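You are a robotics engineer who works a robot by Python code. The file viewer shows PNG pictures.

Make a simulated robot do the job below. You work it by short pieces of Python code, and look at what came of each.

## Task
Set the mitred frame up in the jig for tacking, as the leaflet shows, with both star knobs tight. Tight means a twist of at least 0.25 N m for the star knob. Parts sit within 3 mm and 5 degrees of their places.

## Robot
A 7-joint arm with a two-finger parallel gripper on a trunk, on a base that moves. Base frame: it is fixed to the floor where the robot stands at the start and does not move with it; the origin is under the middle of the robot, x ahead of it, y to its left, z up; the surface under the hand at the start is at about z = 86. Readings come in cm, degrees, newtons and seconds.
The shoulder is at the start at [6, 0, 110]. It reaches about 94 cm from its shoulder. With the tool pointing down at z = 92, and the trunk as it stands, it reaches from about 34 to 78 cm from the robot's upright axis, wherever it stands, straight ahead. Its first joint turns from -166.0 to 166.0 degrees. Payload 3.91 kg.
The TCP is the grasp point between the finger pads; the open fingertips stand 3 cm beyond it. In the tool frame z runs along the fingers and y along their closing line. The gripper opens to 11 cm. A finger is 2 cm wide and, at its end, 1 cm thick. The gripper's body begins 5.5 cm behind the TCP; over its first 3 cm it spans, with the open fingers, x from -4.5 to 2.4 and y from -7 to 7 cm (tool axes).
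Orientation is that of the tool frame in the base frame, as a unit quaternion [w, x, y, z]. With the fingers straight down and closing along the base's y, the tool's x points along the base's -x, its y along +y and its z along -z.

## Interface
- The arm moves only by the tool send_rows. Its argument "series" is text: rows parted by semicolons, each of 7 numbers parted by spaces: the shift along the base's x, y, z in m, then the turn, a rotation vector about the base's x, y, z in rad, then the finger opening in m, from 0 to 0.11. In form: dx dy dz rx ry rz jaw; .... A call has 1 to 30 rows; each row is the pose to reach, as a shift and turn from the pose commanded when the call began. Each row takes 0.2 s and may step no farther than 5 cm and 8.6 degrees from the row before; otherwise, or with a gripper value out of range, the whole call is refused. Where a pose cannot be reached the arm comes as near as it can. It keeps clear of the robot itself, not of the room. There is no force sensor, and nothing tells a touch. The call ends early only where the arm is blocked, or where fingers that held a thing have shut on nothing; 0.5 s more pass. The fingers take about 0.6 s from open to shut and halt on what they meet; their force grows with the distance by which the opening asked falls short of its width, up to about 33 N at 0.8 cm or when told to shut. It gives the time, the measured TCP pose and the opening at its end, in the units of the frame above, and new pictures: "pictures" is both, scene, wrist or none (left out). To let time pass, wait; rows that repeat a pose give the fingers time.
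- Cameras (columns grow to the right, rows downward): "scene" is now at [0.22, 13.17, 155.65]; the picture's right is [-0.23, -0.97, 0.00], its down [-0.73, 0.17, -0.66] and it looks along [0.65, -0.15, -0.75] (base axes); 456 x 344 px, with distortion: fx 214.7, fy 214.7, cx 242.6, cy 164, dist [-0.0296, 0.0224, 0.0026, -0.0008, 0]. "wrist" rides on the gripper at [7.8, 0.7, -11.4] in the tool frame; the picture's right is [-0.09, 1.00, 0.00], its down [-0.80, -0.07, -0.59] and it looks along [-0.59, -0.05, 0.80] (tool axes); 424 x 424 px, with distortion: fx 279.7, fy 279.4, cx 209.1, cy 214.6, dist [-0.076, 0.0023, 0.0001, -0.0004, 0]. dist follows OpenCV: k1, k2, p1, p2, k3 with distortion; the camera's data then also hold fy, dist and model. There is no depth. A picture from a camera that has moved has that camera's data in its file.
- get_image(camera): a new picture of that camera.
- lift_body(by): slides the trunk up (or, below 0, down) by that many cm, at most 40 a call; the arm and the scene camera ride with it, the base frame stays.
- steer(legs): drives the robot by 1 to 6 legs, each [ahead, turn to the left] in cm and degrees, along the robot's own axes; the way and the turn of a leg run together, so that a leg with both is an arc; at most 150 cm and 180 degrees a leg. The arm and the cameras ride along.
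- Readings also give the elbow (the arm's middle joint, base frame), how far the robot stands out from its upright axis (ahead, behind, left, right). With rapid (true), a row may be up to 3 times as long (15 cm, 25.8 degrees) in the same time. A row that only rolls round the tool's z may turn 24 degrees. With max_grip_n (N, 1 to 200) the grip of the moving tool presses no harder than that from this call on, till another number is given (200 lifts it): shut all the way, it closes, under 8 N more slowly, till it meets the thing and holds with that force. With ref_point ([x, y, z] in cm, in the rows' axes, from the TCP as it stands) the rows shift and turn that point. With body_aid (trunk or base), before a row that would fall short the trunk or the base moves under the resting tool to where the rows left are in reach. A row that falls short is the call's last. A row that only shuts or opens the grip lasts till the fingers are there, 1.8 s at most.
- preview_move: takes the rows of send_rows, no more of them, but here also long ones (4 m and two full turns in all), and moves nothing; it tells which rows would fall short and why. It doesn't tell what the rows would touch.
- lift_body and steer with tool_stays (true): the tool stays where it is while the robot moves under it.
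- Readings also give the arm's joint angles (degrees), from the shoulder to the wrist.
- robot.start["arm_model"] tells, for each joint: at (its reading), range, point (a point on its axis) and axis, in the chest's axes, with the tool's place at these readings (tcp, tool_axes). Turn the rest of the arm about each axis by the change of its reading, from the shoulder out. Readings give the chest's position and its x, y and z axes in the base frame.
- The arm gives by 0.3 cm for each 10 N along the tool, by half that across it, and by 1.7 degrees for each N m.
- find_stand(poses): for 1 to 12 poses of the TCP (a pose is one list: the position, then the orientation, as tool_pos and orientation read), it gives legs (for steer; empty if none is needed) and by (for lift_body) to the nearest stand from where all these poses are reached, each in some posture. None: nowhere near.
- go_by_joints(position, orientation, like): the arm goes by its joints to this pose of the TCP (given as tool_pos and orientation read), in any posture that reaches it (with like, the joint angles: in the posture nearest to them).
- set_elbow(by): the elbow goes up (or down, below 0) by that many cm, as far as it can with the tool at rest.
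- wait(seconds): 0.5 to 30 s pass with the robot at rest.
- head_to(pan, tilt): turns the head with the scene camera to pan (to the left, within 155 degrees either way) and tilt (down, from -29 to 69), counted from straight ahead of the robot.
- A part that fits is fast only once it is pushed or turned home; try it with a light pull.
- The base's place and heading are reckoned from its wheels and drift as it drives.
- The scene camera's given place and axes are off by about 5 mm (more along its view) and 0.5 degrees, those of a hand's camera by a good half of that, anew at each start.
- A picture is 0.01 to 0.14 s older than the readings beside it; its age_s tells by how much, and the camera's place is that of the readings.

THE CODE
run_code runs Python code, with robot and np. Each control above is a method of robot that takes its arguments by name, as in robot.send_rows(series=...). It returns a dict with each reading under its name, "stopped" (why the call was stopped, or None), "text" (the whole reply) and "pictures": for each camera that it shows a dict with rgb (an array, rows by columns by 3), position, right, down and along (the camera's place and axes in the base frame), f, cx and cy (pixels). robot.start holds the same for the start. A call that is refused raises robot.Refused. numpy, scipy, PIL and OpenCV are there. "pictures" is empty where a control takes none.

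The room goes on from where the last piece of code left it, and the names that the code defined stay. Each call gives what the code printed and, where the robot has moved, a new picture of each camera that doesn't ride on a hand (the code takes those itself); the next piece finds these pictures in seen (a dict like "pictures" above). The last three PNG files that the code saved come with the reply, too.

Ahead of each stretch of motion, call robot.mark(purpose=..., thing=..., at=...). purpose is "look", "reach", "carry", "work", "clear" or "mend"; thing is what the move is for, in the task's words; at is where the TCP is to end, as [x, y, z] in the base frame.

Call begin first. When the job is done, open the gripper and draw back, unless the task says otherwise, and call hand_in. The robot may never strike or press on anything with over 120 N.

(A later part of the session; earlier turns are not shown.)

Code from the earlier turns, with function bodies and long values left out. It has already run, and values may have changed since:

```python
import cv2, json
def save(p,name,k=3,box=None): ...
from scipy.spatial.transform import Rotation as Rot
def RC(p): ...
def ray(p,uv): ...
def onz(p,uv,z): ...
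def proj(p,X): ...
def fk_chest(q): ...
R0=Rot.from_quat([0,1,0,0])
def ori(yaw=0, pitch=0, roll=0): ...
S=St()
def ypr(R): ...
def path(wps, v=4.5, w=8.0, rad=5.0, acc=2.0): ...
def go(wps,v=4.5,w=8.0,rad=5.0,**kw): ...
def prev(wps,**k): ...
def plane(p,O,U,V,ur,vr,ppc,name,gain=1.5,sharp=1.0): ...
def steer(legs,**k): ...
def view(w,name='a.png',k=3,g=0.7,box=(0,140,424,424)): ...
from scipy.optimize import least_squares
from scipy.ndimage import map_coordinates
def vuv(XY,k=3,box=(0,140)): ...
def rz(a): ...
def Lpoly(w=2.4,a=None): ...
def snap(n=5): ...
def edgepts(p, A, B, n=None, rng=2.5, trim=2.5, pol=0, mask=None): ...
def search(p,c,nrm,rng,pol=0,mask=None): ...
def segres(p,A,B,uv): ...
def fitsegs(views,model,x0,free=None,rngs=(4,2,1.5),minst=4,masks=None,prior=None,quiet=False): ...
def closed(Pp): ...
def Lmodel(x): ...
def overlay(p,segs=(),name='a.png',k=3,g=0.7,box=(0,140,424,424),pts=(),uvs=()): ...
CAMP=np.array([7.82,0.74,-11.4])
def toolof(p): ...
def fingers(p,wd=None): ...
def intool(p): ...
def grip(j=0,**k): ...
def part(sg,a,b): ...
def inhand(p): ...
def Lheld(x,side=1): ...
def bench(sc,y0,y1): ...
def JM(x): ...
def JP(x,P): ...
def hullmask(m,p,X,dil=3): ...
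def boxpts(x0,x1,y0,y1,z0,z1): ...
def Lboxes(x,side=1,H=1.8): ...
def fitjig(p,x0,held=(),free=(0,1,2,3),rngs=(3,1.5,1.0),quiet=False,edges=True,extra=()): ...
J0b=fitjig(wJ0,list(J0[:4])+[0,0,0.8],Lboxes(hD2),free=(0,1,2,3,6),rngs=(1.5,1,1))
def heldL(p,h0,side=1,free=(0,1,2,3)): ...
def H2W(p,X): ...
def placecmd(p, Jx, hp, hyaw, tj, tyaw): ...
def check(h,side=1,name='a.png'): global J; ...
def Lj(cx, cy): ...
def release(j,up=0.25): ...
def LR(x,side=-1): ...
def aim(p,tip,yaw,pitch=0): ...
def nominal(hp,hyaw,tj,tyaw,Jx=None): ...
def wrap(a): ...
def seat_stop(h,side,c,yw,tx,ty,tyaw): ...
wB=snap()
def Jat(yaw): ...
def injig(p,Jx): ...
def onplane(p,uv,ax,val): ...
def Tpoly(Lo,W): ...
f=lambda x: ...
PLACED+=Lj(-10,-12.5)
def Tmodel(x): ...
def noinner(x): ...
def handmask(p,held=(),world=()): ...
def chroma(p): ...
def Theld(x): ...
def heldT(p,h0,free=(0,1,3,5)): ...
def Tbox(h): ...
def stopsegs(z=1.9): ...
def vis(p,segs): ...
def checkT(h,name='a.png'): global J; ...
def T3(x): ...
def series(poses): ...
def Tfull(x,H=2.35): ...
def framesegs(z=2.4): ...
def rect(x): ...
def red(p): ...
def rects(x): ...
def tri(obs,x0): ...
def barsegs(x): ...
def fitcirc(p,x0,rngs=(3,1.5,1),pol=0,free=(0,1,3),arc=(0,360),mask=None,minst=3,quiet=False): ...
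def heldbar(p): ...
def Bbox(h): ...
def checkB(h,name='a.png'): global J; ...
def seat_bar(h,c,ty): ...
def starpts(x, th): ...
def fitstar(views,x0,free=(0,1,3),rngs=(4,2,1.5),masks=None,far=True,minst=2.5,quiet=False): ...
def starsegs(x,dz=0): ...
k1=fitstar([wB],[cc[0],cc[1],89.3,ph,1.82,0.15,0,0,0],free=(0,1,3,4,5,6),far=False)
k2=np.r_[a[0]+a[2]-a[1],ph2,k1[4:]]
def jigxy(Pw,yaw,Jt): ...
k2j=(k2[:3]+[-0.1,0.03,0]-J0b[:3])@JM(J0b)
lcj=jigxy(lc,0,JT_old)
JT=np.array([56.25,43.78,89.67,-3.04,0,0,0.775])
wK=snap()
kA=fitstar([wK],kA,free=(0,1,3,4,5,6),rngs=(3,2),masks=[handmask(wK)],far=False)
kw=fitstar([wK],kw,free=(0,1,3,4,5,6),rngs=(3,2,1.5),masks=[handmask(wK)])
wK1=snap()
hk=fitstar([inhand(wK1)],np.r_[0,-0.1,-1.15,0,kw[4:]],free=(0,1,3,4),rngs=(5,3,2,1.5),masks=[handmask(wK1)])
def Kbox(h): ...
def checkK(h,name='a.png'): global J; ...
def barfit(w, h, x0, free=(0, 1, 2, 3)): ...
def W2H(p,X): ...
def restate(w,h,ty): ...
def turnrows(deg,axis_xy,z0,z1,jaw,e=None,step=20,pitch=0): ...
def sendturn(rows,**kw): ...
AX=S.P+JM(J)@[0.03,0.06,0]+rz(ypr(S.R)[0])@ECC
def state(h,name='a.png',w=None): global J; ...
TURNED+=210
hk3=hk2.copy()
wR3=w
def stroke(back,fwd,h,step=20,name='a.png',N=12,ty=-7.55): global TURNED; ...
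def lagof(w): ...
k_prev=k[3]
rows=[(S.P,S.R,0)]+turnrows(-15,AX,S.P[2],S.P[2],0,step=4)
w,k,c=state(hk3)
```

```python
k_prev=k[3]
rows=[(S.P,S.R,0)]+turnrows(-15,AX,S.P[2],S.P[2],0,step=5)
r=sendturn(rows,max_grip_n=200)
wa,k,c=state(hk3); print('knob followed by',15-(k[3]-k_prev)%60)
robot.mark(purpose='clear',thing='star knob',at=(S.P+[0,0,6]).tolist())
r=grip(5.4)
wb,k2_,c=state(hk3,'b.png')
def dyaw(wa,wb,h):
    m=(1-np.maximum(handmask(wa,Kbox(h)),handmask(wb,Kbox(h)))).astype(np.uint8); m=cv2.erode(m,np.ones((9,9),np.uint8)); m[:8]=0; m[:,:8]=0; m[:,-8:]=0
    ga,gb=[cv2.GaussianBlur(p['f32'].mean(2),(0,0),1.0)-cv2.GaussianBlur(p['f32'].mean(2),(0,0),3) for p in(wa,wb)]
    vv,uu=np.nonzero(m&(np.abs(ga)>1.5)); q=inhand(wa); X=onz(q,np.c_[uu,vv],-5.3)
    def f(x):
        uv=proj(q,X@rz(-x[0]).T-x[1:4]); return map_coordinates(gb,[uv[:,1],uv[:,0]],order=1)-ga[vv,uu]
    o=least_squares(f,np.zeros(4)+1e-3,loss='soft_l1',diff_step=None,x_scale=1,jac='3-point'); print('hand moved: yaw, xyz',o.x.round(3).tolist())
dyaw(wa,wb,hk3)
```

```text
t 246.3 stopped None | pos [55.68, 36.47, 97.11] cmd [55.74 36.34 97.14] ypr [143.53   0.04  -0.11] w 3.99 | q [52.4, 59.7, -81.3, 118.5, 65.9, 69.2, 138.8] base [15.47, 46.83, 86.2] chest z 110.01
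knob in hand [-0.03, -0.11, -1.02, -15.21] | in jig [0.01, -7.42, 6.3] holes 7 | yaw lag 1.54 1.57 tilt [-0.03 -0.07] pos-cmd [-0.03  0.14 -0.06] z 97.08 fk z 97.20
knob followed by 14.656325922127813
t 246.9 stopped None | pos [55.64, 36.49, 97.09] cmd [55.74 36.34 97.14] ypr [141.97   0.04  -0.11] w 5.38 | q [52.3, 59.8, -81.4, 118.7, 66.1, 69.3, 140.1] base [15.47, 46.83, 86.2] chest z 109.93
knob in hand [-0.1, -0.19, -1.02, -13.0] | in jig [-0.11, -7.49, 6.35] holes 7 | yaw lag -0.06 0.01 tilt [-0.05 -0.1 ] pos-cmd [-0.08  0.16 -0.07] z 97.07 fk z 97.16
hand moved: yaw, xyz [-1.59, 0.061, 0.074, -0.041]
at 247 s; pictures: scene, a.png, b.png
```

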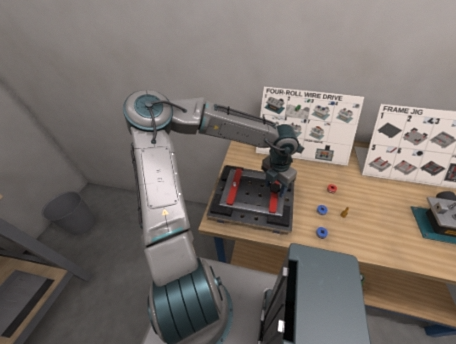

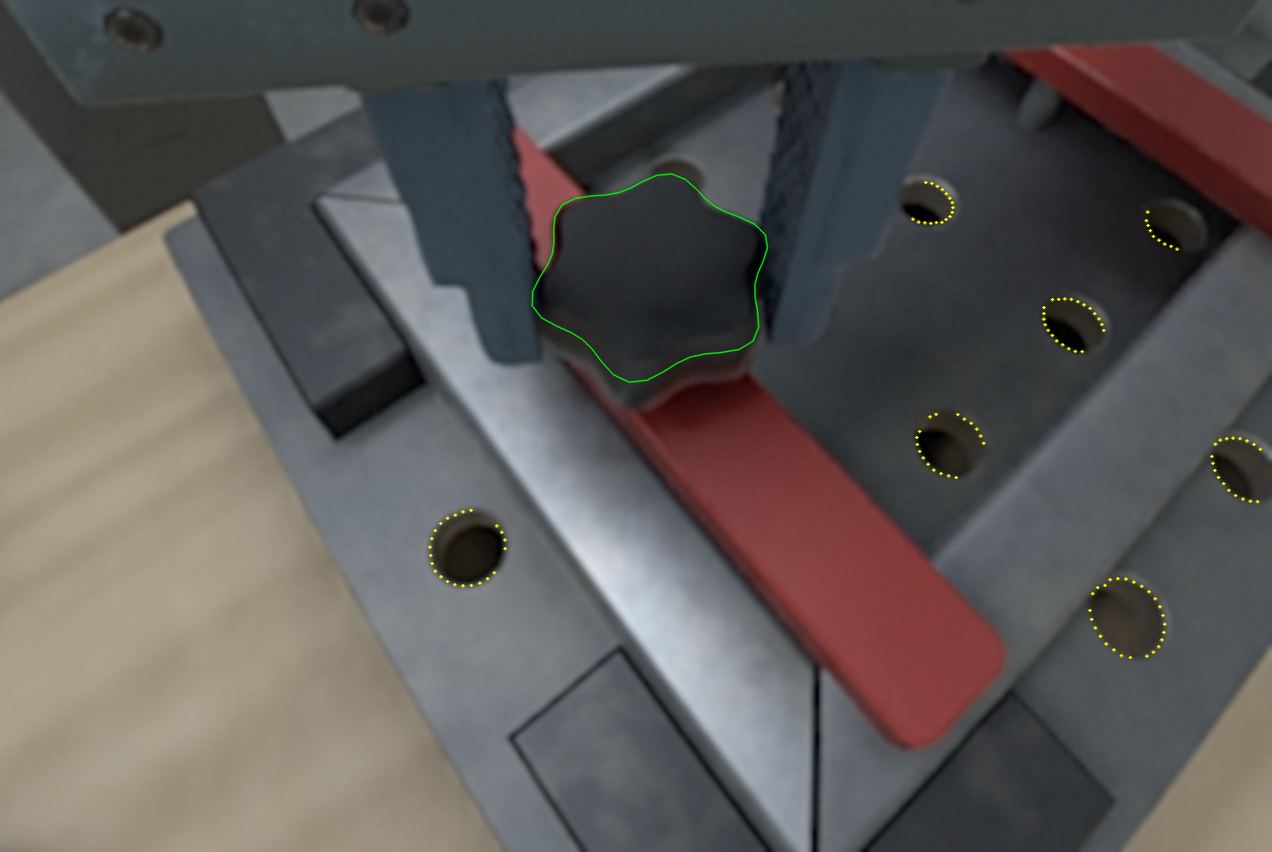

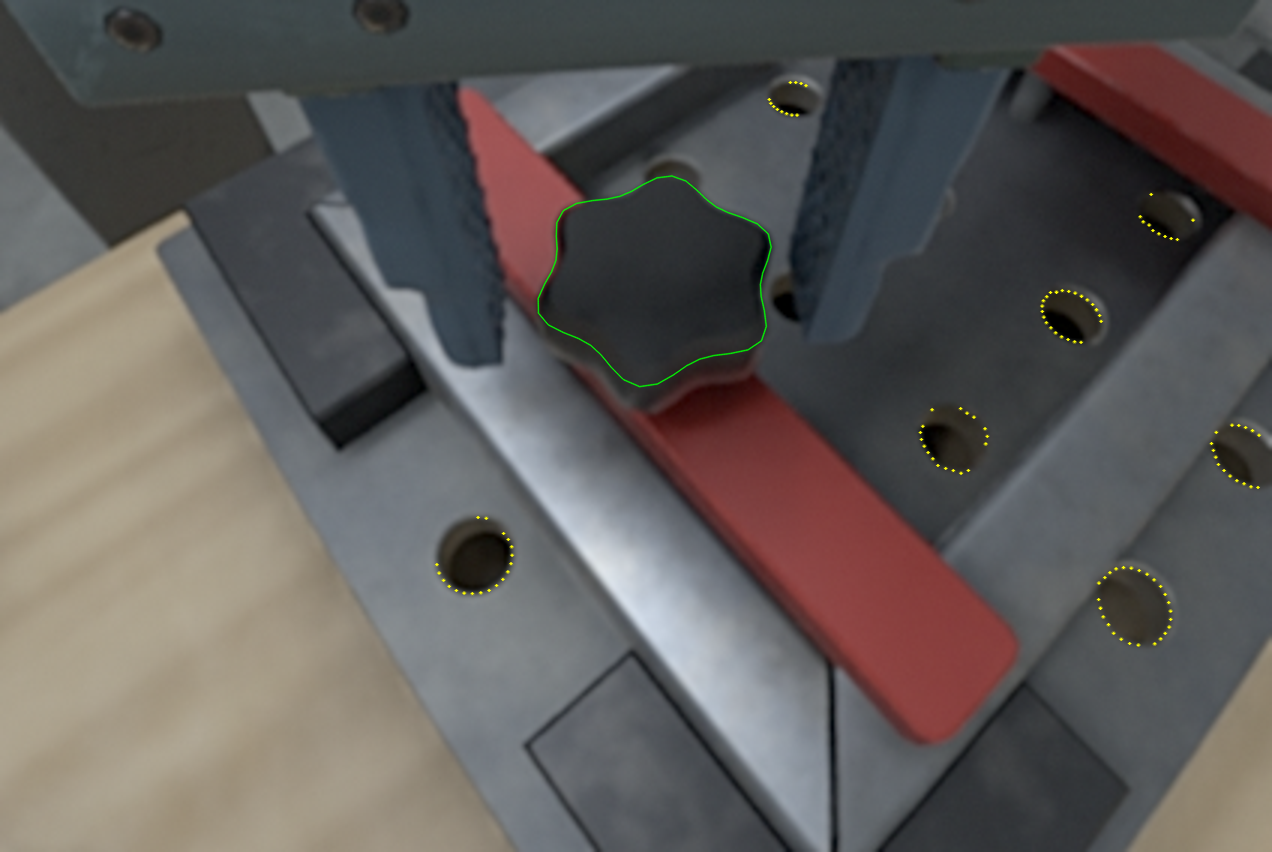

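```python
kB=np.r_[JP(Jat(-61),k2j),k2[3]+JT[3]-J0b[3],hk[4:]]; kB[2]=89.0; lcN=JP(Jat(-61),lcj); print(kB,lcN)
def board(c0,yaw=-3.0):
    U=rz(yaw)@[0,-1,0]; Vv=rz(yaw)@[np.sin(np.radians(29.3)),0,np.cos(np.radians(29.3))]
    return np.array([c0+a*U+b*Vv for a in np.arange(0,15,.3) for b in np.arange(0,30.5,.3)])
BD=board(lcN)
def clear(P,R,pts=None):
    X=(R*R0.inv()).inv().apply((BD if pts is None else pts)-P); out=[]
    for lo,hi in(([-1,-4.2,-3],[1,4.2,5.5]),([-2.4,-7,5.5],[4.5,7,8.5]),([-4,-7.5,8.5],[4.8,7.5,13]),([-11,-2,9.5],[-4,3.5,16]),([-5.5,-5.5,13],[5.5,5.5,26])):
        out.append(np.linalg.norm(np.maximum(np.maximum(np.array(lo)-X,X-np.array(hi)),0),axis=1).min())
    return np.round(out,2)
hy=kB[3]-120
for pit in(10,15,20,25):
    R=ori(hy,pit); P=kB[:3]+[0,0,-0.55]-R.apply([0,-0.1,1.7]); print(pit,P,clear(P,R),clear(P-R.apply([0,0,7]),R))
```

```text
[90.36 50.79 89.   57.82  1.97  0.19  0.01  0.    0.  ] [82.82 46.   86.45]
10 [90.31 51.09 90.12] [2.84 0.37 1.41 9.98 2.75] [ 3.13  3.43  4.48 12.83  5.83]
15 [90.24 51.22 90.09] [ 3.02  1.11  2.39 10.73  4.11] [ 3.59  4.71  6.   14.05  7.72]
20 [90.18 51.35 90.05] [ 3.15  1.84  3.36 11.42  5.44] [ 4.06  5.96  7.48 15.19  9.56]
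25 [90.11 51.47 89.99] [ 3.24  2.58  4.32 12.04  6.75] [ 4.51  7.17  8.92 16.24 11.34]
at 247 s; pictures: none, as the robot has not moved
```

```python
PLACED.append(boxpts(-2.2,2.2,-9.7,-5.3,3.6,6.6)); PIT=18
Rg=ori(hy,PIT); Pg=kB[:3]+[0,0,-0.55]-Rg.apply([0,-0.1,1.6]); Ppre=Pg-Rg.apply([0,0,6.5])+[0,-0.17,0.1]
robot.mark(purpose='reach',thing='star knob',at=Pg.tolist())
wps=[([S.P[0],S.P[1],102.5],None,None),([72,48,103],ori(-130,6),5.4),(Ppre-Rg.apply([0,0,4]),Rg),(Ppre,)]
print(np.min([clear(a,b) for a,b,c_ in path(wps,rad=2.5)],0))
assert 'every row' in prev(wps+[(Pg,)],rad=2.5)['text']
r=go(wps,rad=2.5,pictures=None); print(r['elbow'])
wM=snap(); kB=fitstar([wM],kB,rngs=(12,8,4),masks=[handmask(wM)]); kB=fitstar([wM],kB,free=(0,1,3,4),rngs=(3,2),masks=[handmask(wM)])
overlay(wM,starsegs(kB)+[(BD[0],BD[30])],'a.png')
```

```text
[ 3.49  5.01  6.44 14.3   8.38]
25 every row is in reach
t 252.2 stopped None | pos [89.36, 52.97, 96.13] cmd [89.28 52.88 96.25] ypr [-62.05  18.18  -0.08] w 5.38 | q [65.4, 73.5, -54.8, 41.6, 37.8, 69.8, 53.4] base [15.47, 46.83, 86.2] chest z 110.01
[51.59, 63.1, 118.74]
star [90.366, 51.084, 89.0, 62.511, 1.972, 0.186, 0.011, 0.0, 0.0] n 69 med 0.377
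star [90.374, 51.043, 89.0, 62.511, 1.937, 0.186, 0.011, 0.0, 0.0] n 65 med 0.286
at 252 s; pictures: scene, a.png
```

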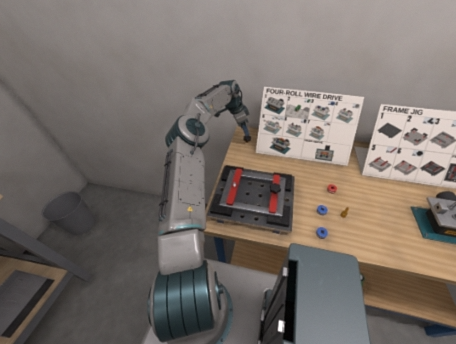

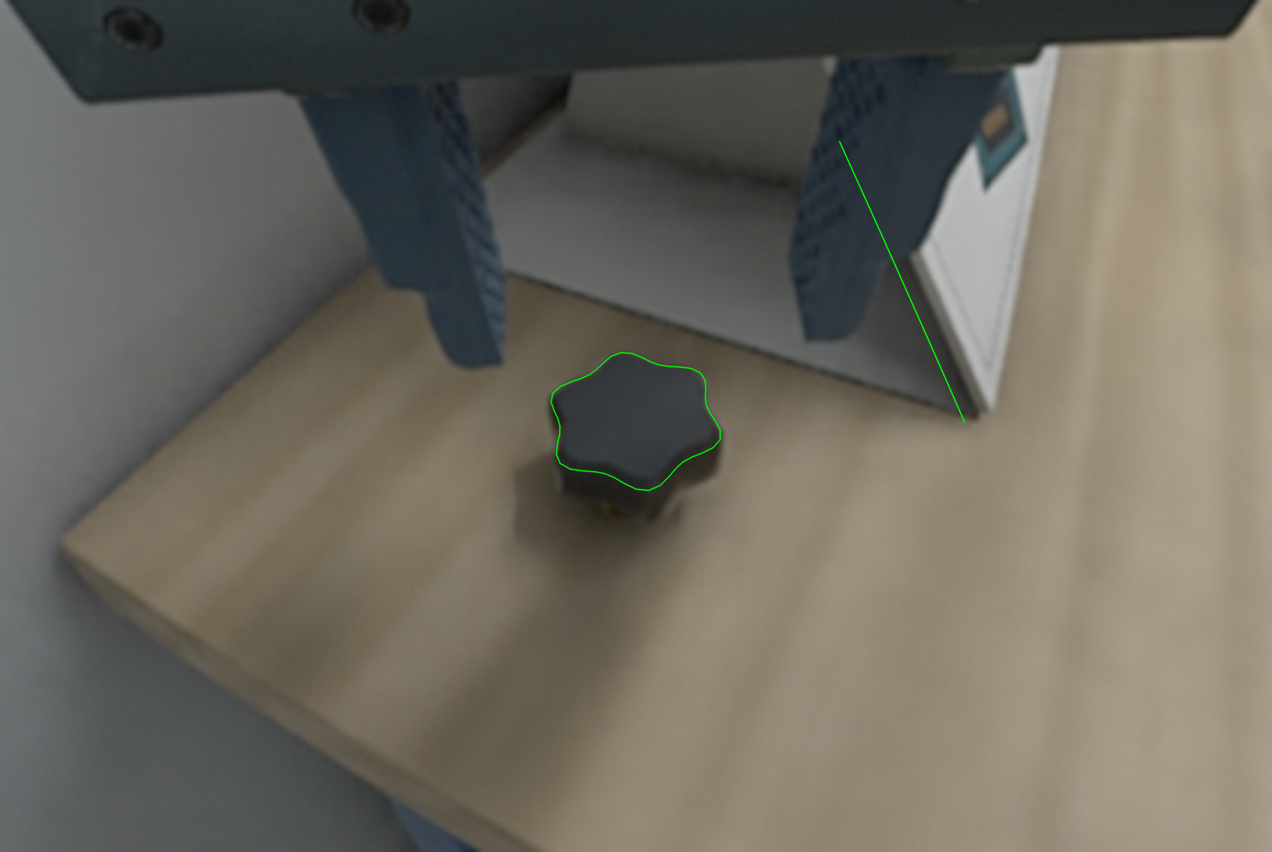

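```python
def silres(p,uv,x,sh):
    # x: cx,cy,z(widest level),phase,tiltY,tiltX ; sh: Rw,a1,a2,inset,rise
    M=Rot.from_euler('YX',[x[4],x[5]],degrees=True).as_matrix(); ol=(p['position']-x[:3])@M; dl=ray(p,uv)@M; best=None
    lev=[(-sh[4]*0.3+1.3*sh[4]*np.sin(a),1-sh[3]/sh[0]*(1-np.cos(a))) for a in np.radians(np.arange(0,91,10))]+[(z,1) for z in(-0.3,-0.55,-0.8)]
    for z,sc in lev:
        tt=(z-ol[2])/dl[:,2]; Q=ol+dl*tt[:,None]; a=np.arctan2(Q[:,1],Q[:,0])-np.radians(x[3])
        d=(np.hypot(Q[:,0],Q[:,1])-sc*(sh[0]+sh[1]*np.cos(6*a)+sh[2]*np.cos(12*a)))*p['f']/tt
        best=d if best is None else np.minimum(best,d)
    return best
data=[]
for p,x,mk in((wK,kw,handmask(wK)),(inhand(wK1),hk,handmask(wK1)),(wB,np.r_[k1[:2],89.05,k1[3],hk[4:]],None),(wM,kB,handmask(wM))):
    xx=fitstar([p],x,free=(0,1,3,4),rngs=(3,3),masks=[mk],quiet=True); data.append((p,fitstar.uv[0],np.r_[xx[:4],0,0]))
def f(z):
    sh=np.r_[1.972,z[:4]]; return np.concatenate([silres(p,uv,np.r_[z[4+4*i:8+4*i],0,0],sh) for i,(p,uv,x) in enumerate(data)]+[[(z[2]-0.25)*10,(z[3]-0.25)*10]])
o=least_squares(f,np.concatenate([[0.186,0.01,0.25,0.25]]+[d_[2][:4] for d_ in data]),loss='soft_l1',f_scale=0.25)
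SH=np.r_[1.972,o.x[:4]]; print(SH,np.median(np.abs(o.fun))); print(o.x[4:].reshape(-1,4).round(3).tolist()); KS=o.x[4:].reshape(-1,4)
c0=onz(wM,vuv([(991,409)]),86.75); print(c0,onz(wM,vuv([(520,273),(800,365)]),86.6),onplane(wM,vuv([(922,252),(830,58)]),1,c0[1]-0.1))
BD=np.r_[board(c0),board(c0+[0.35,0,-0.2])]
hy=KS[3,3]-120
for pit in(18,20,22):
    R=ori(hy,pit); P=KS[3,:3]+[0,0,-0.55]-R.apply([0,-0.1,1.6]); print(pit,P,clear(P,R))
```

```text
[1.97 0.18 0.01 0.26 0.28] 0.16933483331860613
[[74.299, 12.586, 89.016, 8.744], [-0.101, -0.11, -1.14, -0.531], [73.877, 12.671, 88.72, 9.182], [90.365, 51.078, 88.911, 63.292]]
[82.21 45.56 86.75] [[97.26 45.02 86.6 ]
 [87.53 45.68 86.6 ]] [[84.87 45.46 91.4 ]
 [87.69 45.46 96.21]]
18 [90.18 51.55 89.88] [ 3.69  1.23  2.77 11.23  4.87]
20 [90.15 51.59 89.86] [ 3.74  1.52  3.15 11.49  5.39]
22 [90.12 51.63 89.84] [ 3.79  1.82  3.53 11.74  5.91]
at 252 s; pictures: none, as the robot has not moved
```

```python
PIT=20; hy=-57.2; Rg=ori(hy,PIT); Pg=KS[3,:3]+[0,0,-0.5]-Rg.apply([0,-0.1,1.6]); Pg+=wM['cP']-toolof(wM)[0]
wps=[(Pg-Rg.apply([0,0,3]),Rg,5.3),(Pg,)]
assert 'every row' in prev(wps,v=2)['text']
r=go(wps,v=2,pictures=None)
def hup(p):
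    # camera in a level frame at the TCP, turned with the hand's yaw (commanded pitch taken from the reading)
    P,R=toolof(p); Y=rz(ypr(R)[0]); q=dict(p); q['position']=(np.array(p['position'])-P)@Y; M=Y.T@RC(p); q['right'],q['down'],q['along']=M[:,0],M[:,1],M[:,2]; return q
def knobfit(p,x0,free=(0,1,2,3),name='a.png',rngs=(6,3,3)):
    q=hup(p); xx=fitstar([q],np.r_[x0[:4],hk[4:]],free=(0,1,3,4),rngs=rngs,masks=[handmask(p)],quiet=True); uv=fitstar.uv[0]; x=np.r_[xx[:4],0,0]; free=list(free)
    def f(z): y=x.copy(); y[free]=z; return silres(q,uv,y,SH)
    o=least_squares(f,x[free],loss='soft_l1',f_scale=0.25); x[free]=o.x; print('knob (level hand frame)',x.round(3).tolist(),'n',len(uv),'med',np.median(np.abs(o.fun)).round(3))
    if name: overlay(q,starsegs(np.r_[x[:2],x[2]+SH[4],x[3],SH[:3]*(1-SH[3]/SH[0]),x[4:6]])+starsegs(np.r_[x[:4],SH[:3],x[4:6]],1.0)[12:36],name,9,box=(155,180,275,290),g=0.5,uvs=uv)
    return x
wM1=snap(); x0=np.r_[ori(0,PIT).apply([0,-0.1,1.6])+[0,0,0.5],0]; print(x0)
m1=knobfit(wM1,x0); view(wM1,'b.png')
```

```text
5 every row is in reach
t 253.5 stopped None | pos [90.31, 51.52, 89.81] cmd [90.39 51.51 90.02] ypr [-57.21  19.89  -0.17] w 5.38 | q [66.9, 78.3, -52.7, 41.4, 37.8, 62.4, 49.4] base [15.47, 46.83, 86.2] chest z 110.01
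[ 0.55 -0.1  -1.    0.  ]
knob (level hand frame) [0.645, -0.021, -1.037, 1.345, 0.0, 0.0] n 52 med 0.339
at 254 s; pictures: scene, a.png, b.png
```

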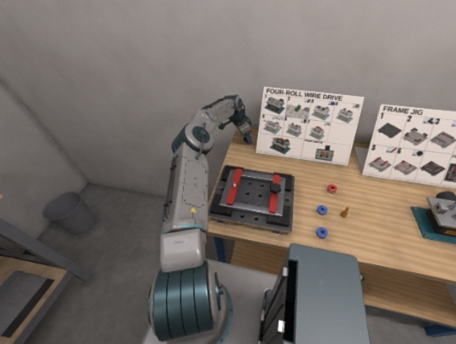

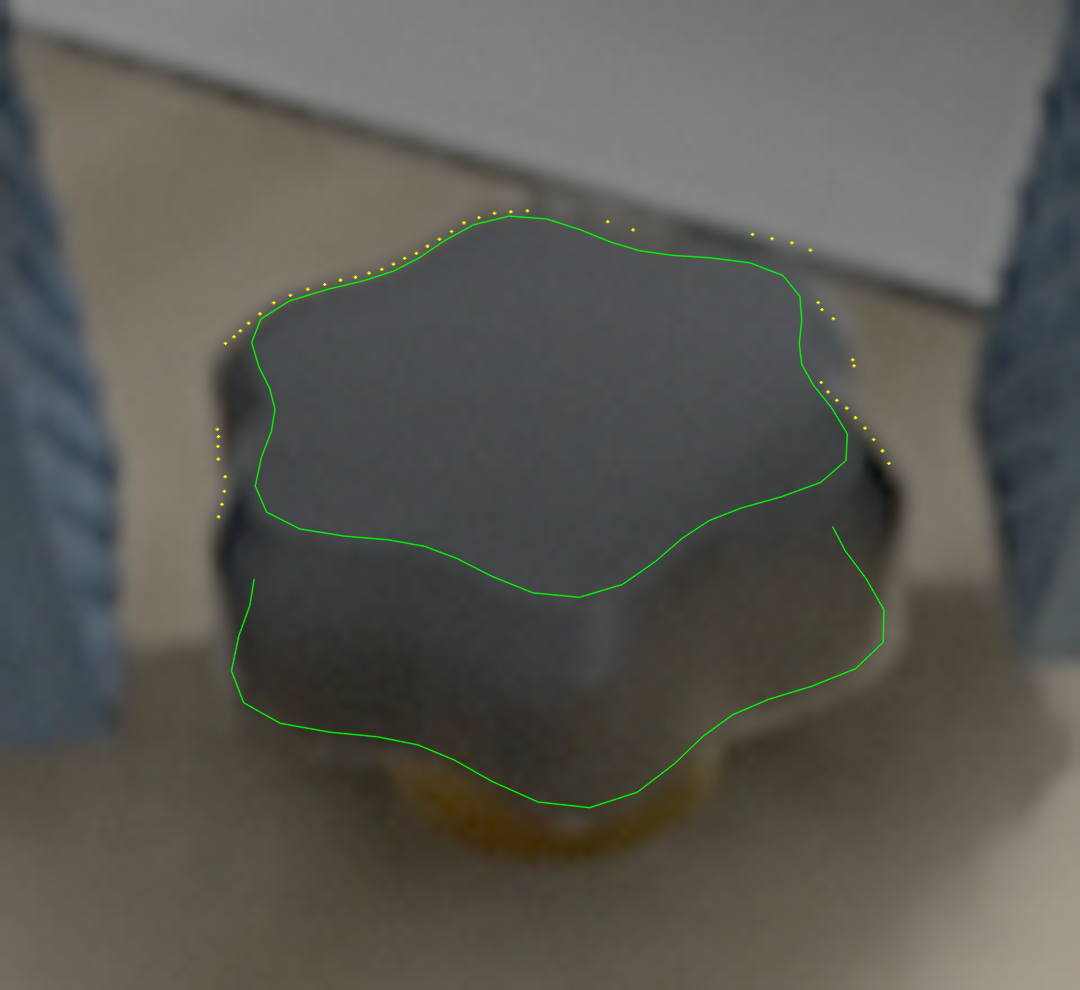

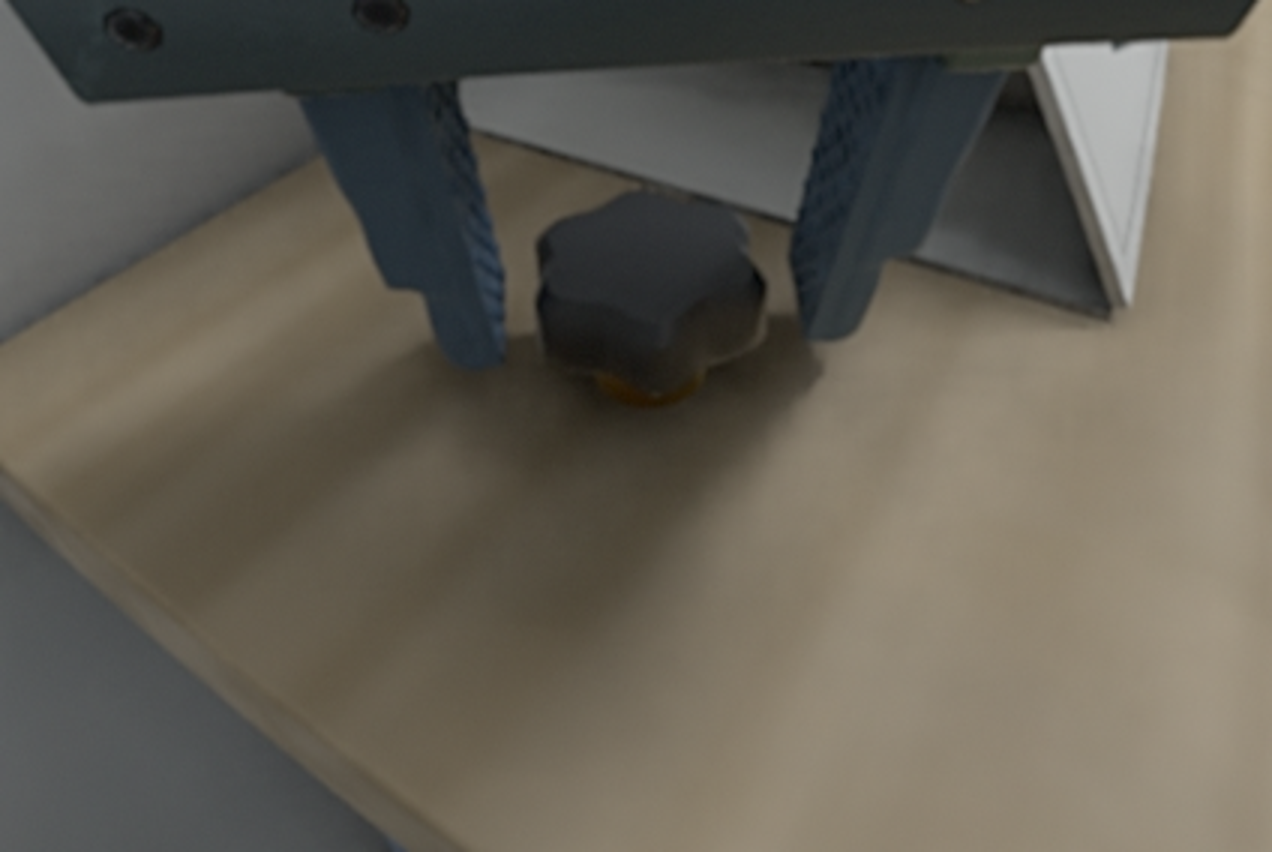

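```python
r=grip(0,max_grip_n=18); wM2=snap(); m2=knobfit(wM2,m1,free=(0,1,3),name='b.png',rngs=(3,2,2))
assert 3.9<r['width']<4.35
J=Jat(hy); Rg=S.R; P=JP(J,[0,7.5,5.08+2.66+2.2])-rz(hy)@m2[:3]+[0.03,-0.17,0.15]; print(P)
robot.mark(purpose='carry',thing='star knob',at=(P-[0,0,3]).tolist())
up=-Rg.apply([0,0,1])
wps=[(S.P+5*up,None,0),(S.P+10*up+[-5,0,2],),([P[0],P[1],103],),(P,)]
print(np.min([clear(a,b) for a,b,c_ in path(wps,rad=2.5)],0))
assert 'every row' in prev(wps,rad=2.5)['text']
r=go(wps,v=4,rad=2.5,pictures=None)
wM3=snap(); m3=knobfit(wM3,m2,name='c.png',rngs=(3,2,2))
def checkM(w,m,name='a.png'):
    global J
    P,R=toolof(w); Y=rz(ypr(R)[0]); X=Kbox(np.r_[m[:4],0,0,0,0,0])[0]; X=np.r_[X,(X-m[:3])*[.5,.5,1]+m[:3]-[0,0,1.4]]@Y.T+P
    J=fitjig(w,Jat(ypr(R)[0]),free=(0,1,2),rngs=(6,3,1.5,1),extra=[X]); c=(Y@m[:3]+P-J[:3])@JM(J); print('knob in jig',c.round(3).tolist(),'tool',ypr(R))
    overlay(w,[(JP(J,[0,7.5,3.6]),JP(J,[0,7.5,5.08]))],name,uvs=fitjig.uv); return c
c=checkM(wM3,m3)
```

```text
t 254.8 stopped None | pos [90.28, 51.53, 89.83] cmd [90.39 51.51 90.02] ypr [-57.21  19.89  -0.17] w 4.14 | q [66.9, 78.3, -52.6, 41.5, 37.8, 62.4, 49.4] base [15.47, 46.83, 86.2] chest z 110.01
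knob (level hand frame) [0.743, -0.219, -1.037, 3.441, 0.0, 0.0] n 42 med 0.712
[ 56.24  51.9  100.8 ]
[ 3.69  2.45  4.07 12.2   6.3 ]
12 every row is in reach
t 257.9 stopped None | pos [56.15, 52.04, 100.66] cmd [ 56.24  51.9  100.8 ] ypr [-57.27  19.91  -0.16] w 4.14 | q [19.3, 34.0, -72.4, 129.0, 30.2, 31.6, 33.5] base [15.47, 46.83, 86.2] chest z 110.02
knob (level hand frame) [1.223, -0.24, -1.356, 2.859, 0.0, 0.0] n 48 med 0.389
jig [55.901, 43.751, 89.793, -3.04, 0.0, 0.0, 0.775] holes 7 n 140 med 0.221
knob in jig [0.173, 6.908, 9.61] tool [-57.14  19.92  -0.21]
at 258 s; pictures: scene, b.png, c.png, a.png
```

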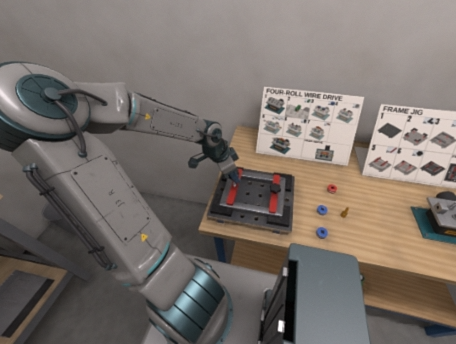

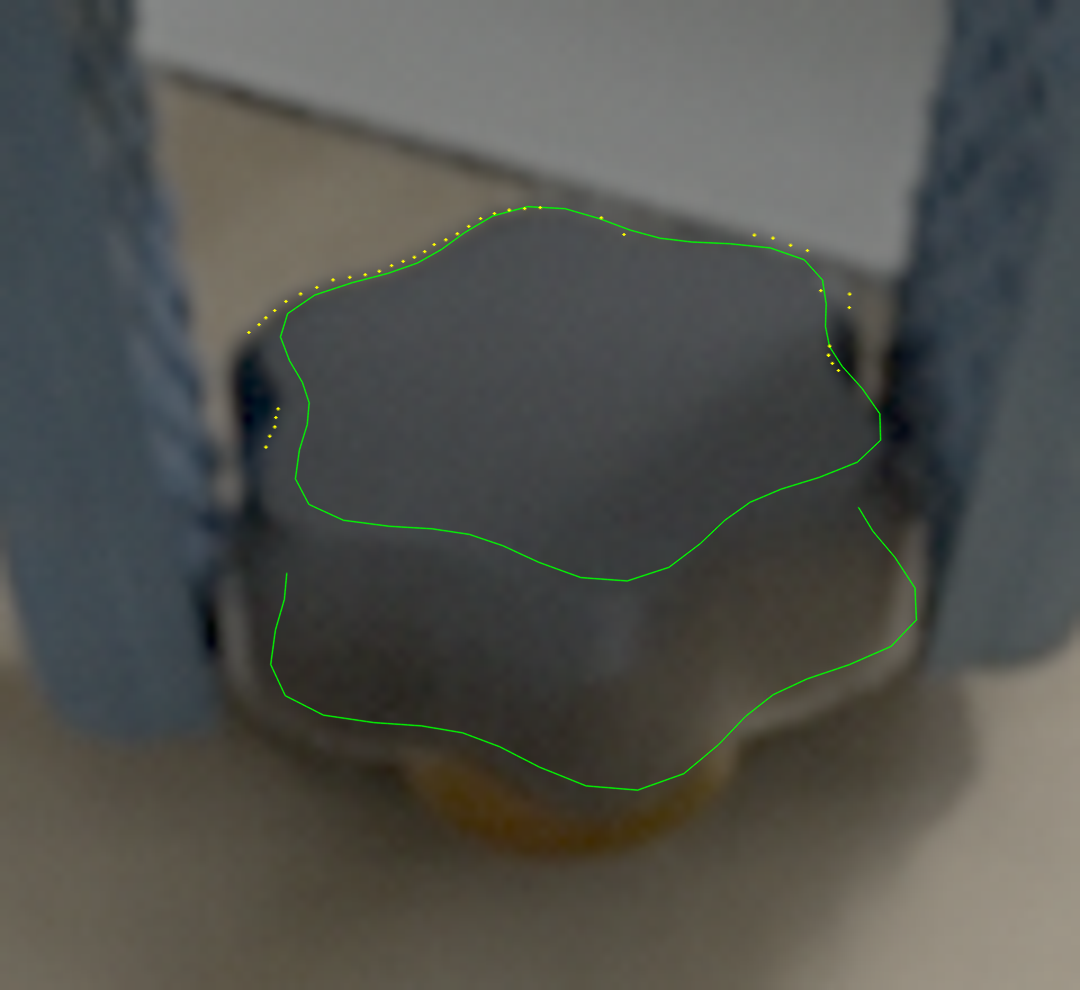

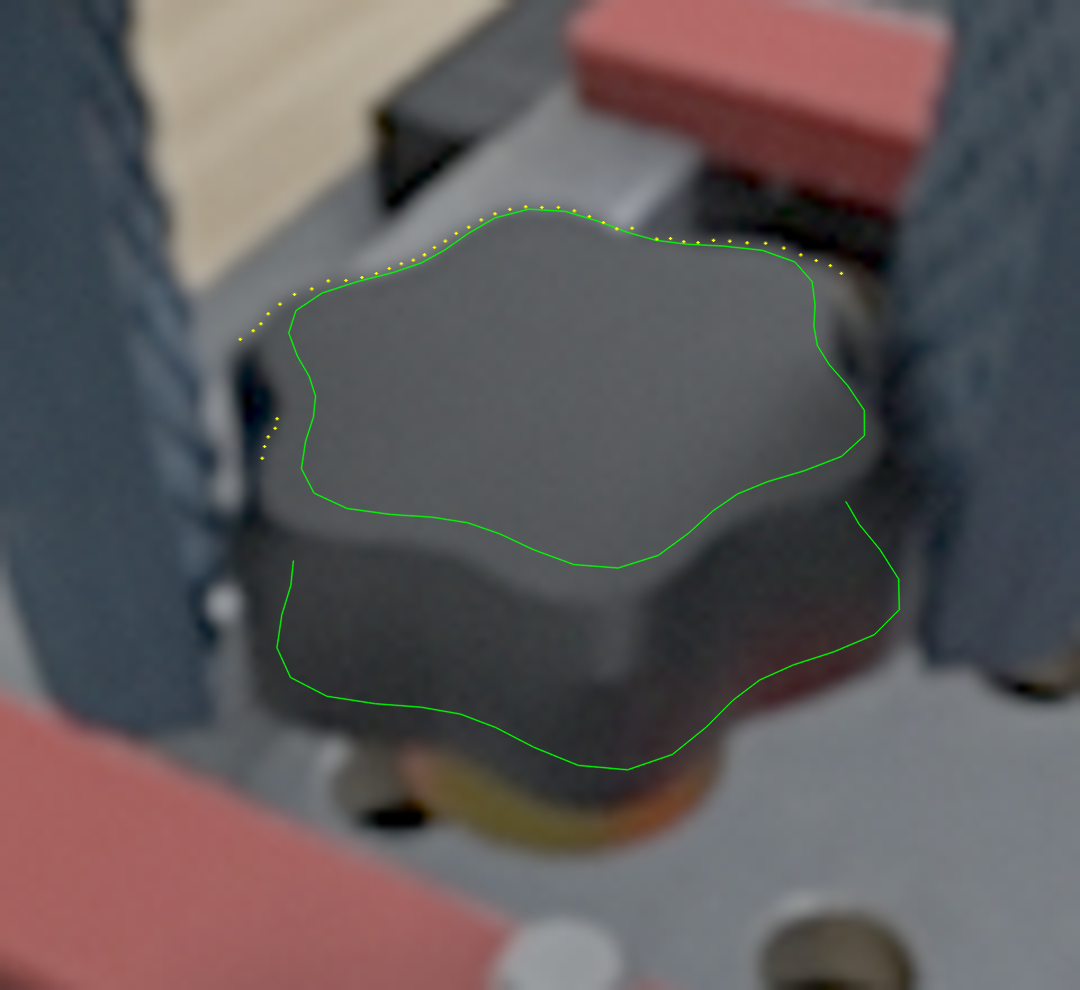

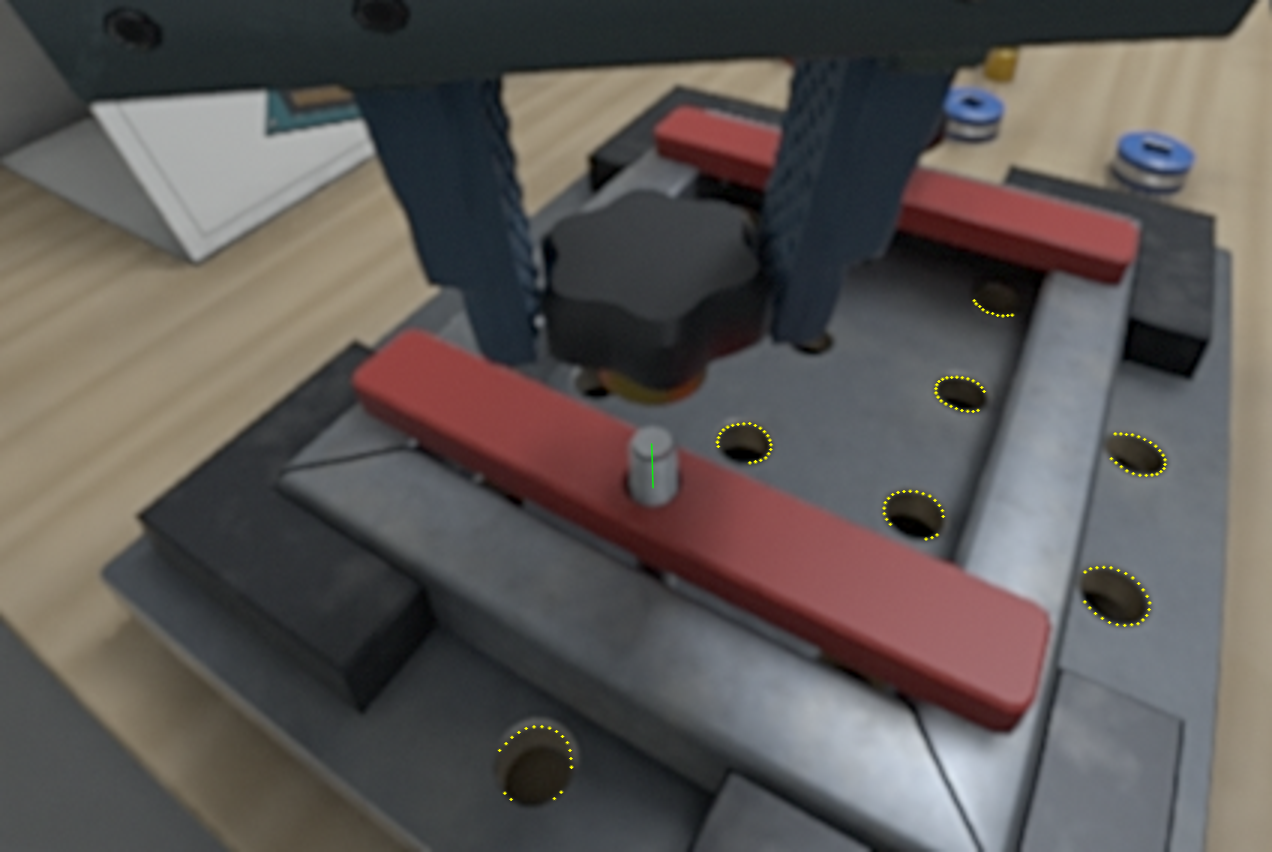

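```python
def cmdcam(p):
    q=dict(p); P,R=toolof(p); q['position']=p['cP']+R.apply(CAMP); return q
def yellow(p):
    q=dict(p); f_=p['f32']; c=(f_[...,0]*0.7+f_[...,1]*0.3-1.15*f_[...,2]); q['f32']=np.dstack([c,c,c]); return q
for zb in(-3.3,-3.5,-3.7):
    q=hup(wM3); x0=onz(q,vuv([(565,852)],9,(155,180)),zb)+[1.0,0,0]
    hbt=fitcirc(yellow(q),np.r_[x0,1.0],rngs=(3,2,1.5),arc=(95,270),pol=-1,minst=1.5)
# widths by hand
for nm,p,pts_ in(('K1',inhand(wK1),[(231,620),(918,600)]),('M1',hup(wM1),[(216,560),(906,510)])):
    d=ray(p,vuv(pts_,9,(155,180))); o_=p['position']; ang=np.degrees(np.arccos(d[0]@d[1])); print(nm,'angle',ang,'cam',o_)
print('level z by command',wK1['cP'][2]-1.15-wM1['cP'][2], 'by fk',fk_chest(wK1['q'])[0][2]-1.15-fk_chest(wM1['q'])[0][2],'by reading',(toolof(wK1)[0][2]+wK1['tp'][2]-toolof(wM1)[0][2]-wM1['tp'][2])/2-1.15)
def strong(p,name,box,k=9):
    src=p['f32'][::-1,::-1][box[1]:box[3],box[0]:box[2]]; src=src+1.5*(src-cv2.GaussianBlur(src,(0,0),1.3)); lo,hi=np.percentile(src,[1,97])
    save((255*np.clip((src-lo)/(hi-lo),0,1)**0.6).astype(np.uint8),name,k)
strong(wK1,'a.png',(155,180,275,290)); strong(wM1,'b.png',(155,180,275,290)); strong(wM3,'c.png',(155,180,275,290))
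```

```text
circ [0.384, -0.088, -3.3, 1.068] n 20 med 0.177
circ [0.583, -0.103, -3.5, 1.082] n 20 med 0.143
circ [0.788, -0.118, -3.7, 1.102] n 20 med 0.141
K1 angle 15.441283990554663 cam [-7.82  0.74 11.4 ]
M1 angle 15.591560988998925 cam [-11.22   0.77   8.07]
level z by command -0.8556232604507414 by fk -0.9069815128397707 by reading -0.9265314107598299
at 258 s; pictures: a.png, b.png, c.png
```

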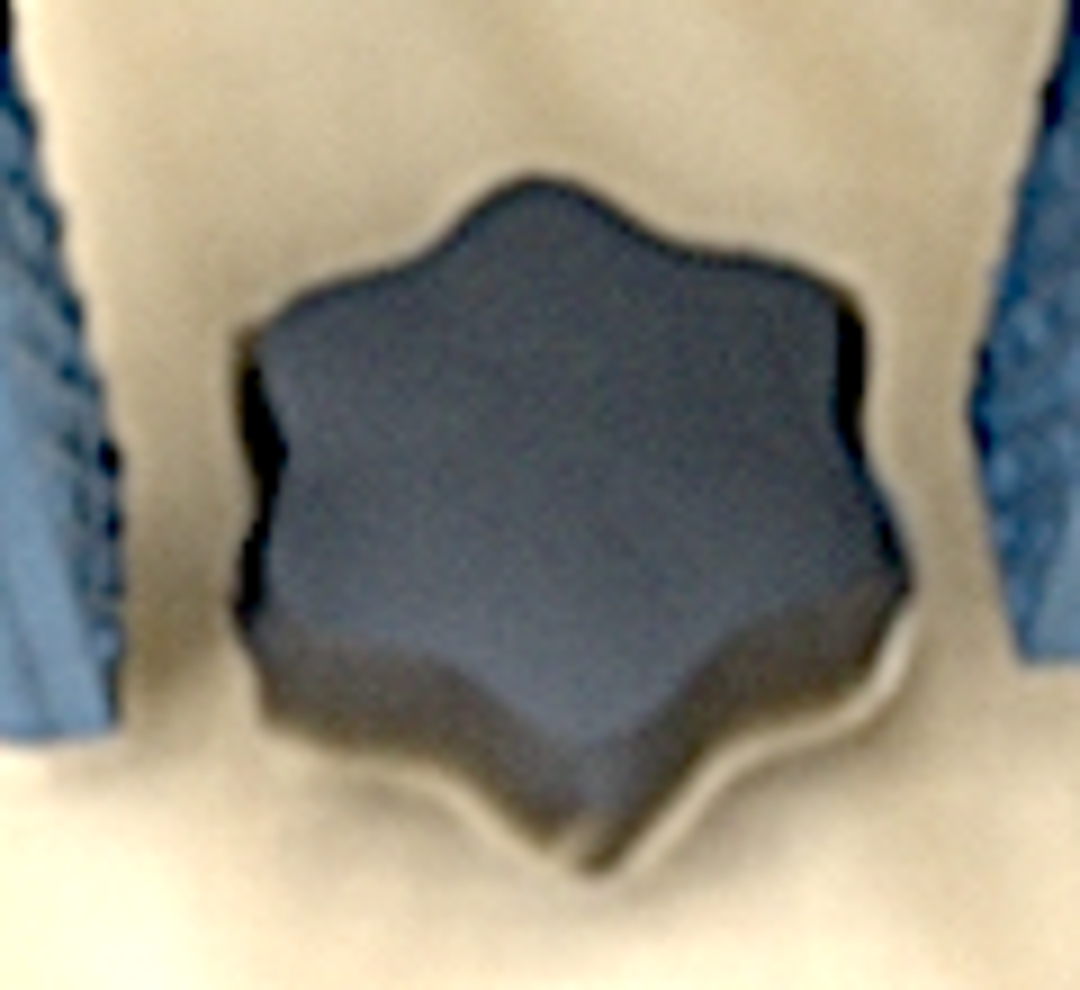

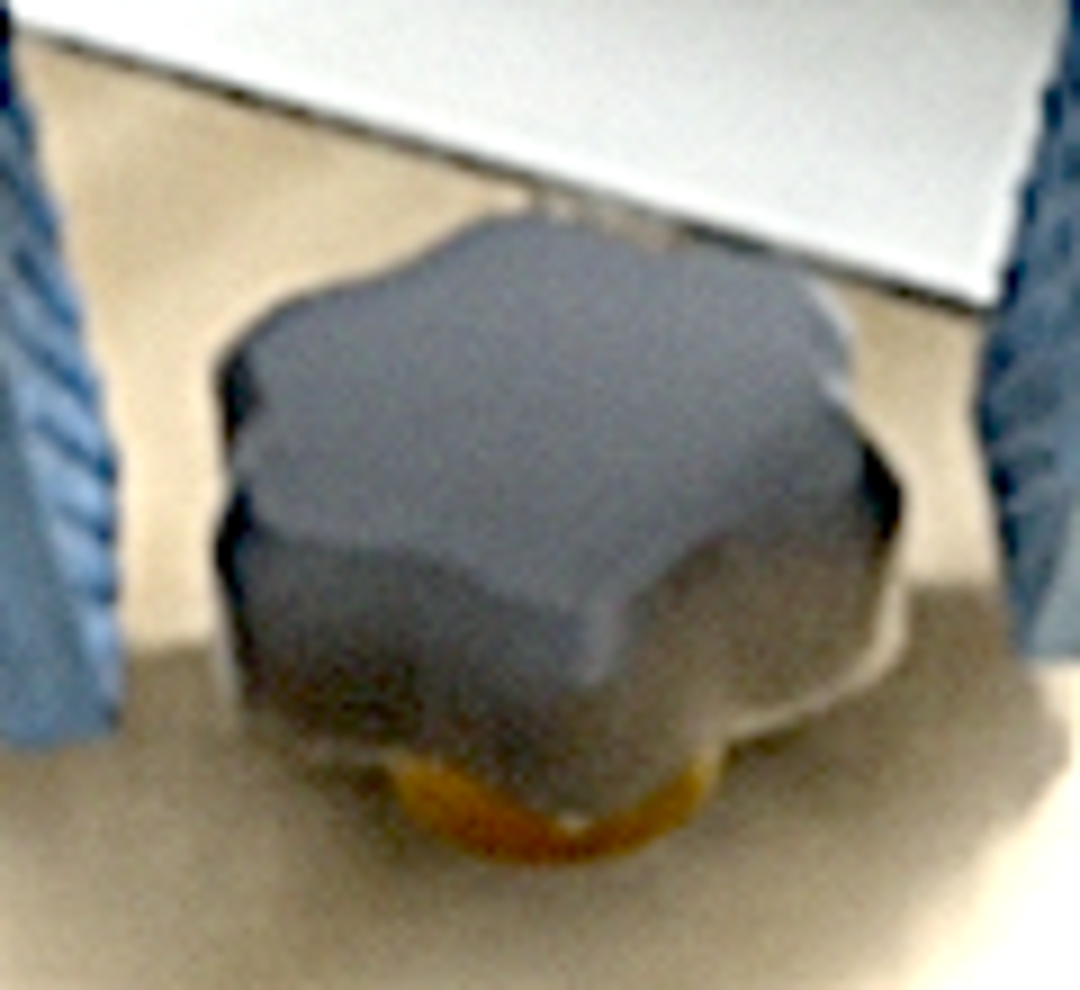

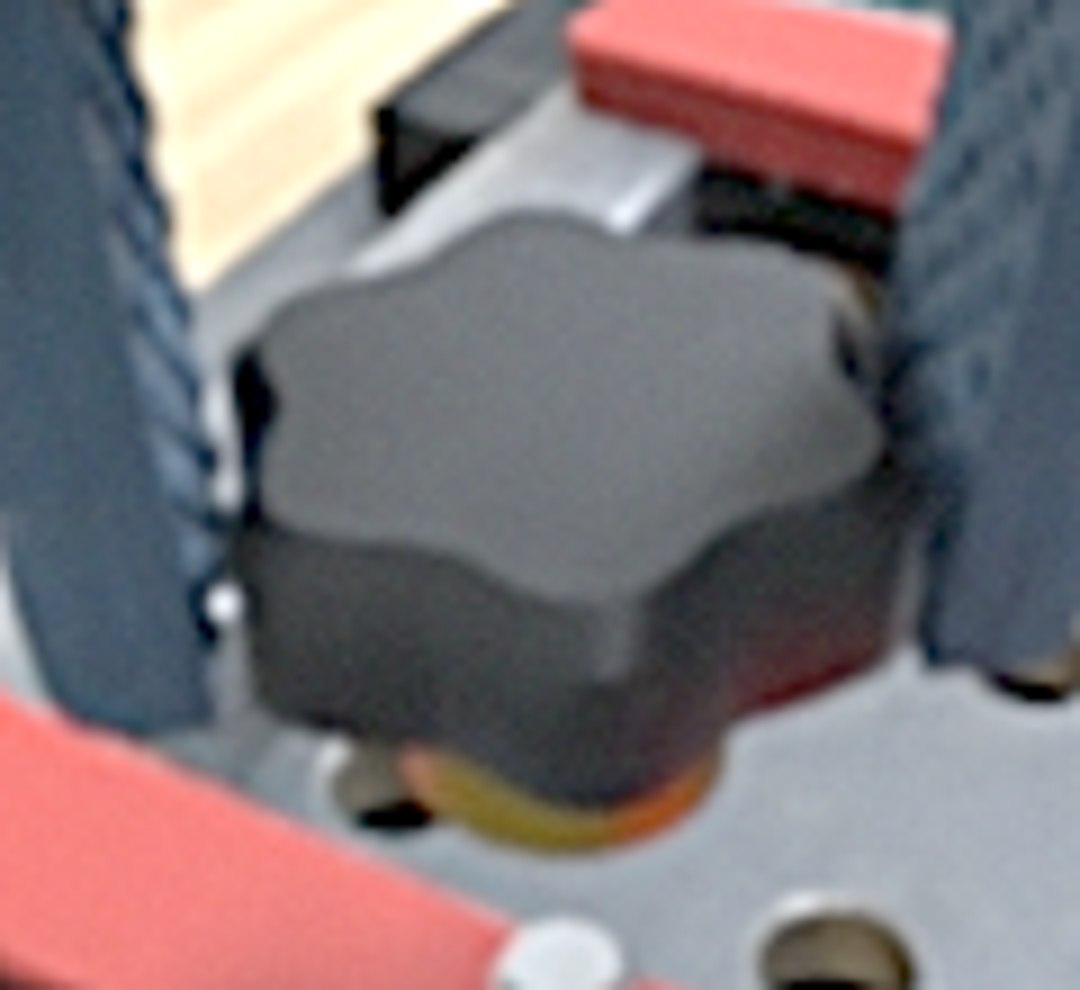

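```python
def topfit(q,x0,free,rngs=(3,1.5,1.2),farany=True):
    x=np.array(x0,float); free=list(free); th=np.radians(np.arange(0,360,3.))
    for rg in rngs:
        X=starpts(x,th); c=proj(q,X); t=proj(q,starpts(x,th+1e-3))-c; n=np.c_[t[:,1],-t[:,0]]; n/=np.linalg.norm(n,axis=1)[:,None]; n*=np.sign(((c-proj(q,x[:3]))*n).sum(1))[:,None]
        a=np.abs(wrap(np.degrees(th)+x[3])); fa=a<45; ne=a>68
        u1,s1=search(q,c[fa],n[fa],rg,0); u2,s2=search(q,c[ne],n[ne],rg,-1); uv=np.r_[u1[s1>2],u2[s2>1.2]]
        def f(z):
            y=x.copy(); y[free]=z; M=Rot.from_euler('YX',[y[7],y[8]],degrees=True).as_matrix(); ol=(q['position']-y[:3])@M; dl=ray(q,uv)@M; tt=-ol[2]/dl[:,2]; Q=ol+dl*tt[:,None]
            a=np.arctan2(Q[:,1],Q[:,0])-np.radians(y[3]); return (np.hypot(Q[:,0],Q[:,1])-y[4]-y[5]*np.cos(6*a)-y[6]*np.cos(12*a))*q['f']/tt
        o=least_squares(f,x[free],loss='soft_l1',f_scale=0.3); x[free]=o.x
    print('top',x.round(3).tolist(),'n',len(uv),'med',np.median(np.abs(o.fun)).round(3)); topfit.uv=uv; return x
t1=topfit(inhand(wK1),[-0.05,-0.11,-0.85,-0.5,1.77,0.165,0.005,0,0],(1,2,3,4,5,6))
topfit(wK,np.r_[kA[:4],t1[4:]],(0,1,2,3)); print(t1[2]+toolof(wK1)[0][2])
Jr=fitjig(wR3,Jat(172),Kbox(hk3),free=(0,1,2),rngs=(4,2,1)); tr_=topfit(inhand(wR3),np.r_[-0.05,-0.13,-0.6,0.5,t1[4:]],(0,1,2,3)); print('knob 1 top in jig',(H2W(wR3,tr_[:3])-Jr[:3])@JM(Jr))
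t2a=topfit(hup(wM1),np.r_[0.45,-0.02,-0.6,1,t1[4:]],(0,1,2,3))
t2=topfit(hup(wM3),np.r_[0.5,-0.11,-0.6,1.5,t1[4:]],(0,1,2,3)); overlay(hup(wM3),starsegs(t2),'a.png',9,box=(155,180,275,290),g=0.5,uvs=topfit.uv)
topfit(hup(wM3),t2,(0,1,2,3,7,8))
```

```text
top [-0.05, -0.108, -0.849, -0.364, 1.752, 0.164, 0.005, 0.0, 0.0] n 96 med 0.221
top [74.29, 12.44, 89.776, 7.119, 1.752, 0.164, 0.005, 0.0, 0.0] n 79 med 0.444
89.28920463090492
jig [56.106, 44.016, 89.734, -3.04, 0.0, 0.0, 0.775] holes 9 n 168 med 0.234
top [-0.017, -0.113, -0.652, 0.527, 1.752, 0.164, 0.005, 0.0, 0.0] n 76 med 0.282
knob 1 top in jig [ 0.05 -7.48  6.92]
top [0.459, -0.028, -0.625, 1.821, 1.752, 0.164, 0.005, 0.0, 0.0] n 78 med 0.395
top [0.405, -0.108, -0.558, 1.576, 1.752, 0.164, 0.005, 0.0, 0.0] n 102 med 0.269
top [0.379, -0.108, -0.538, 1.133, 1.752, 0.164, 0.005, 0.253, -0.711] n 102 med 0.197
at 258 s; pictures: a.png
```

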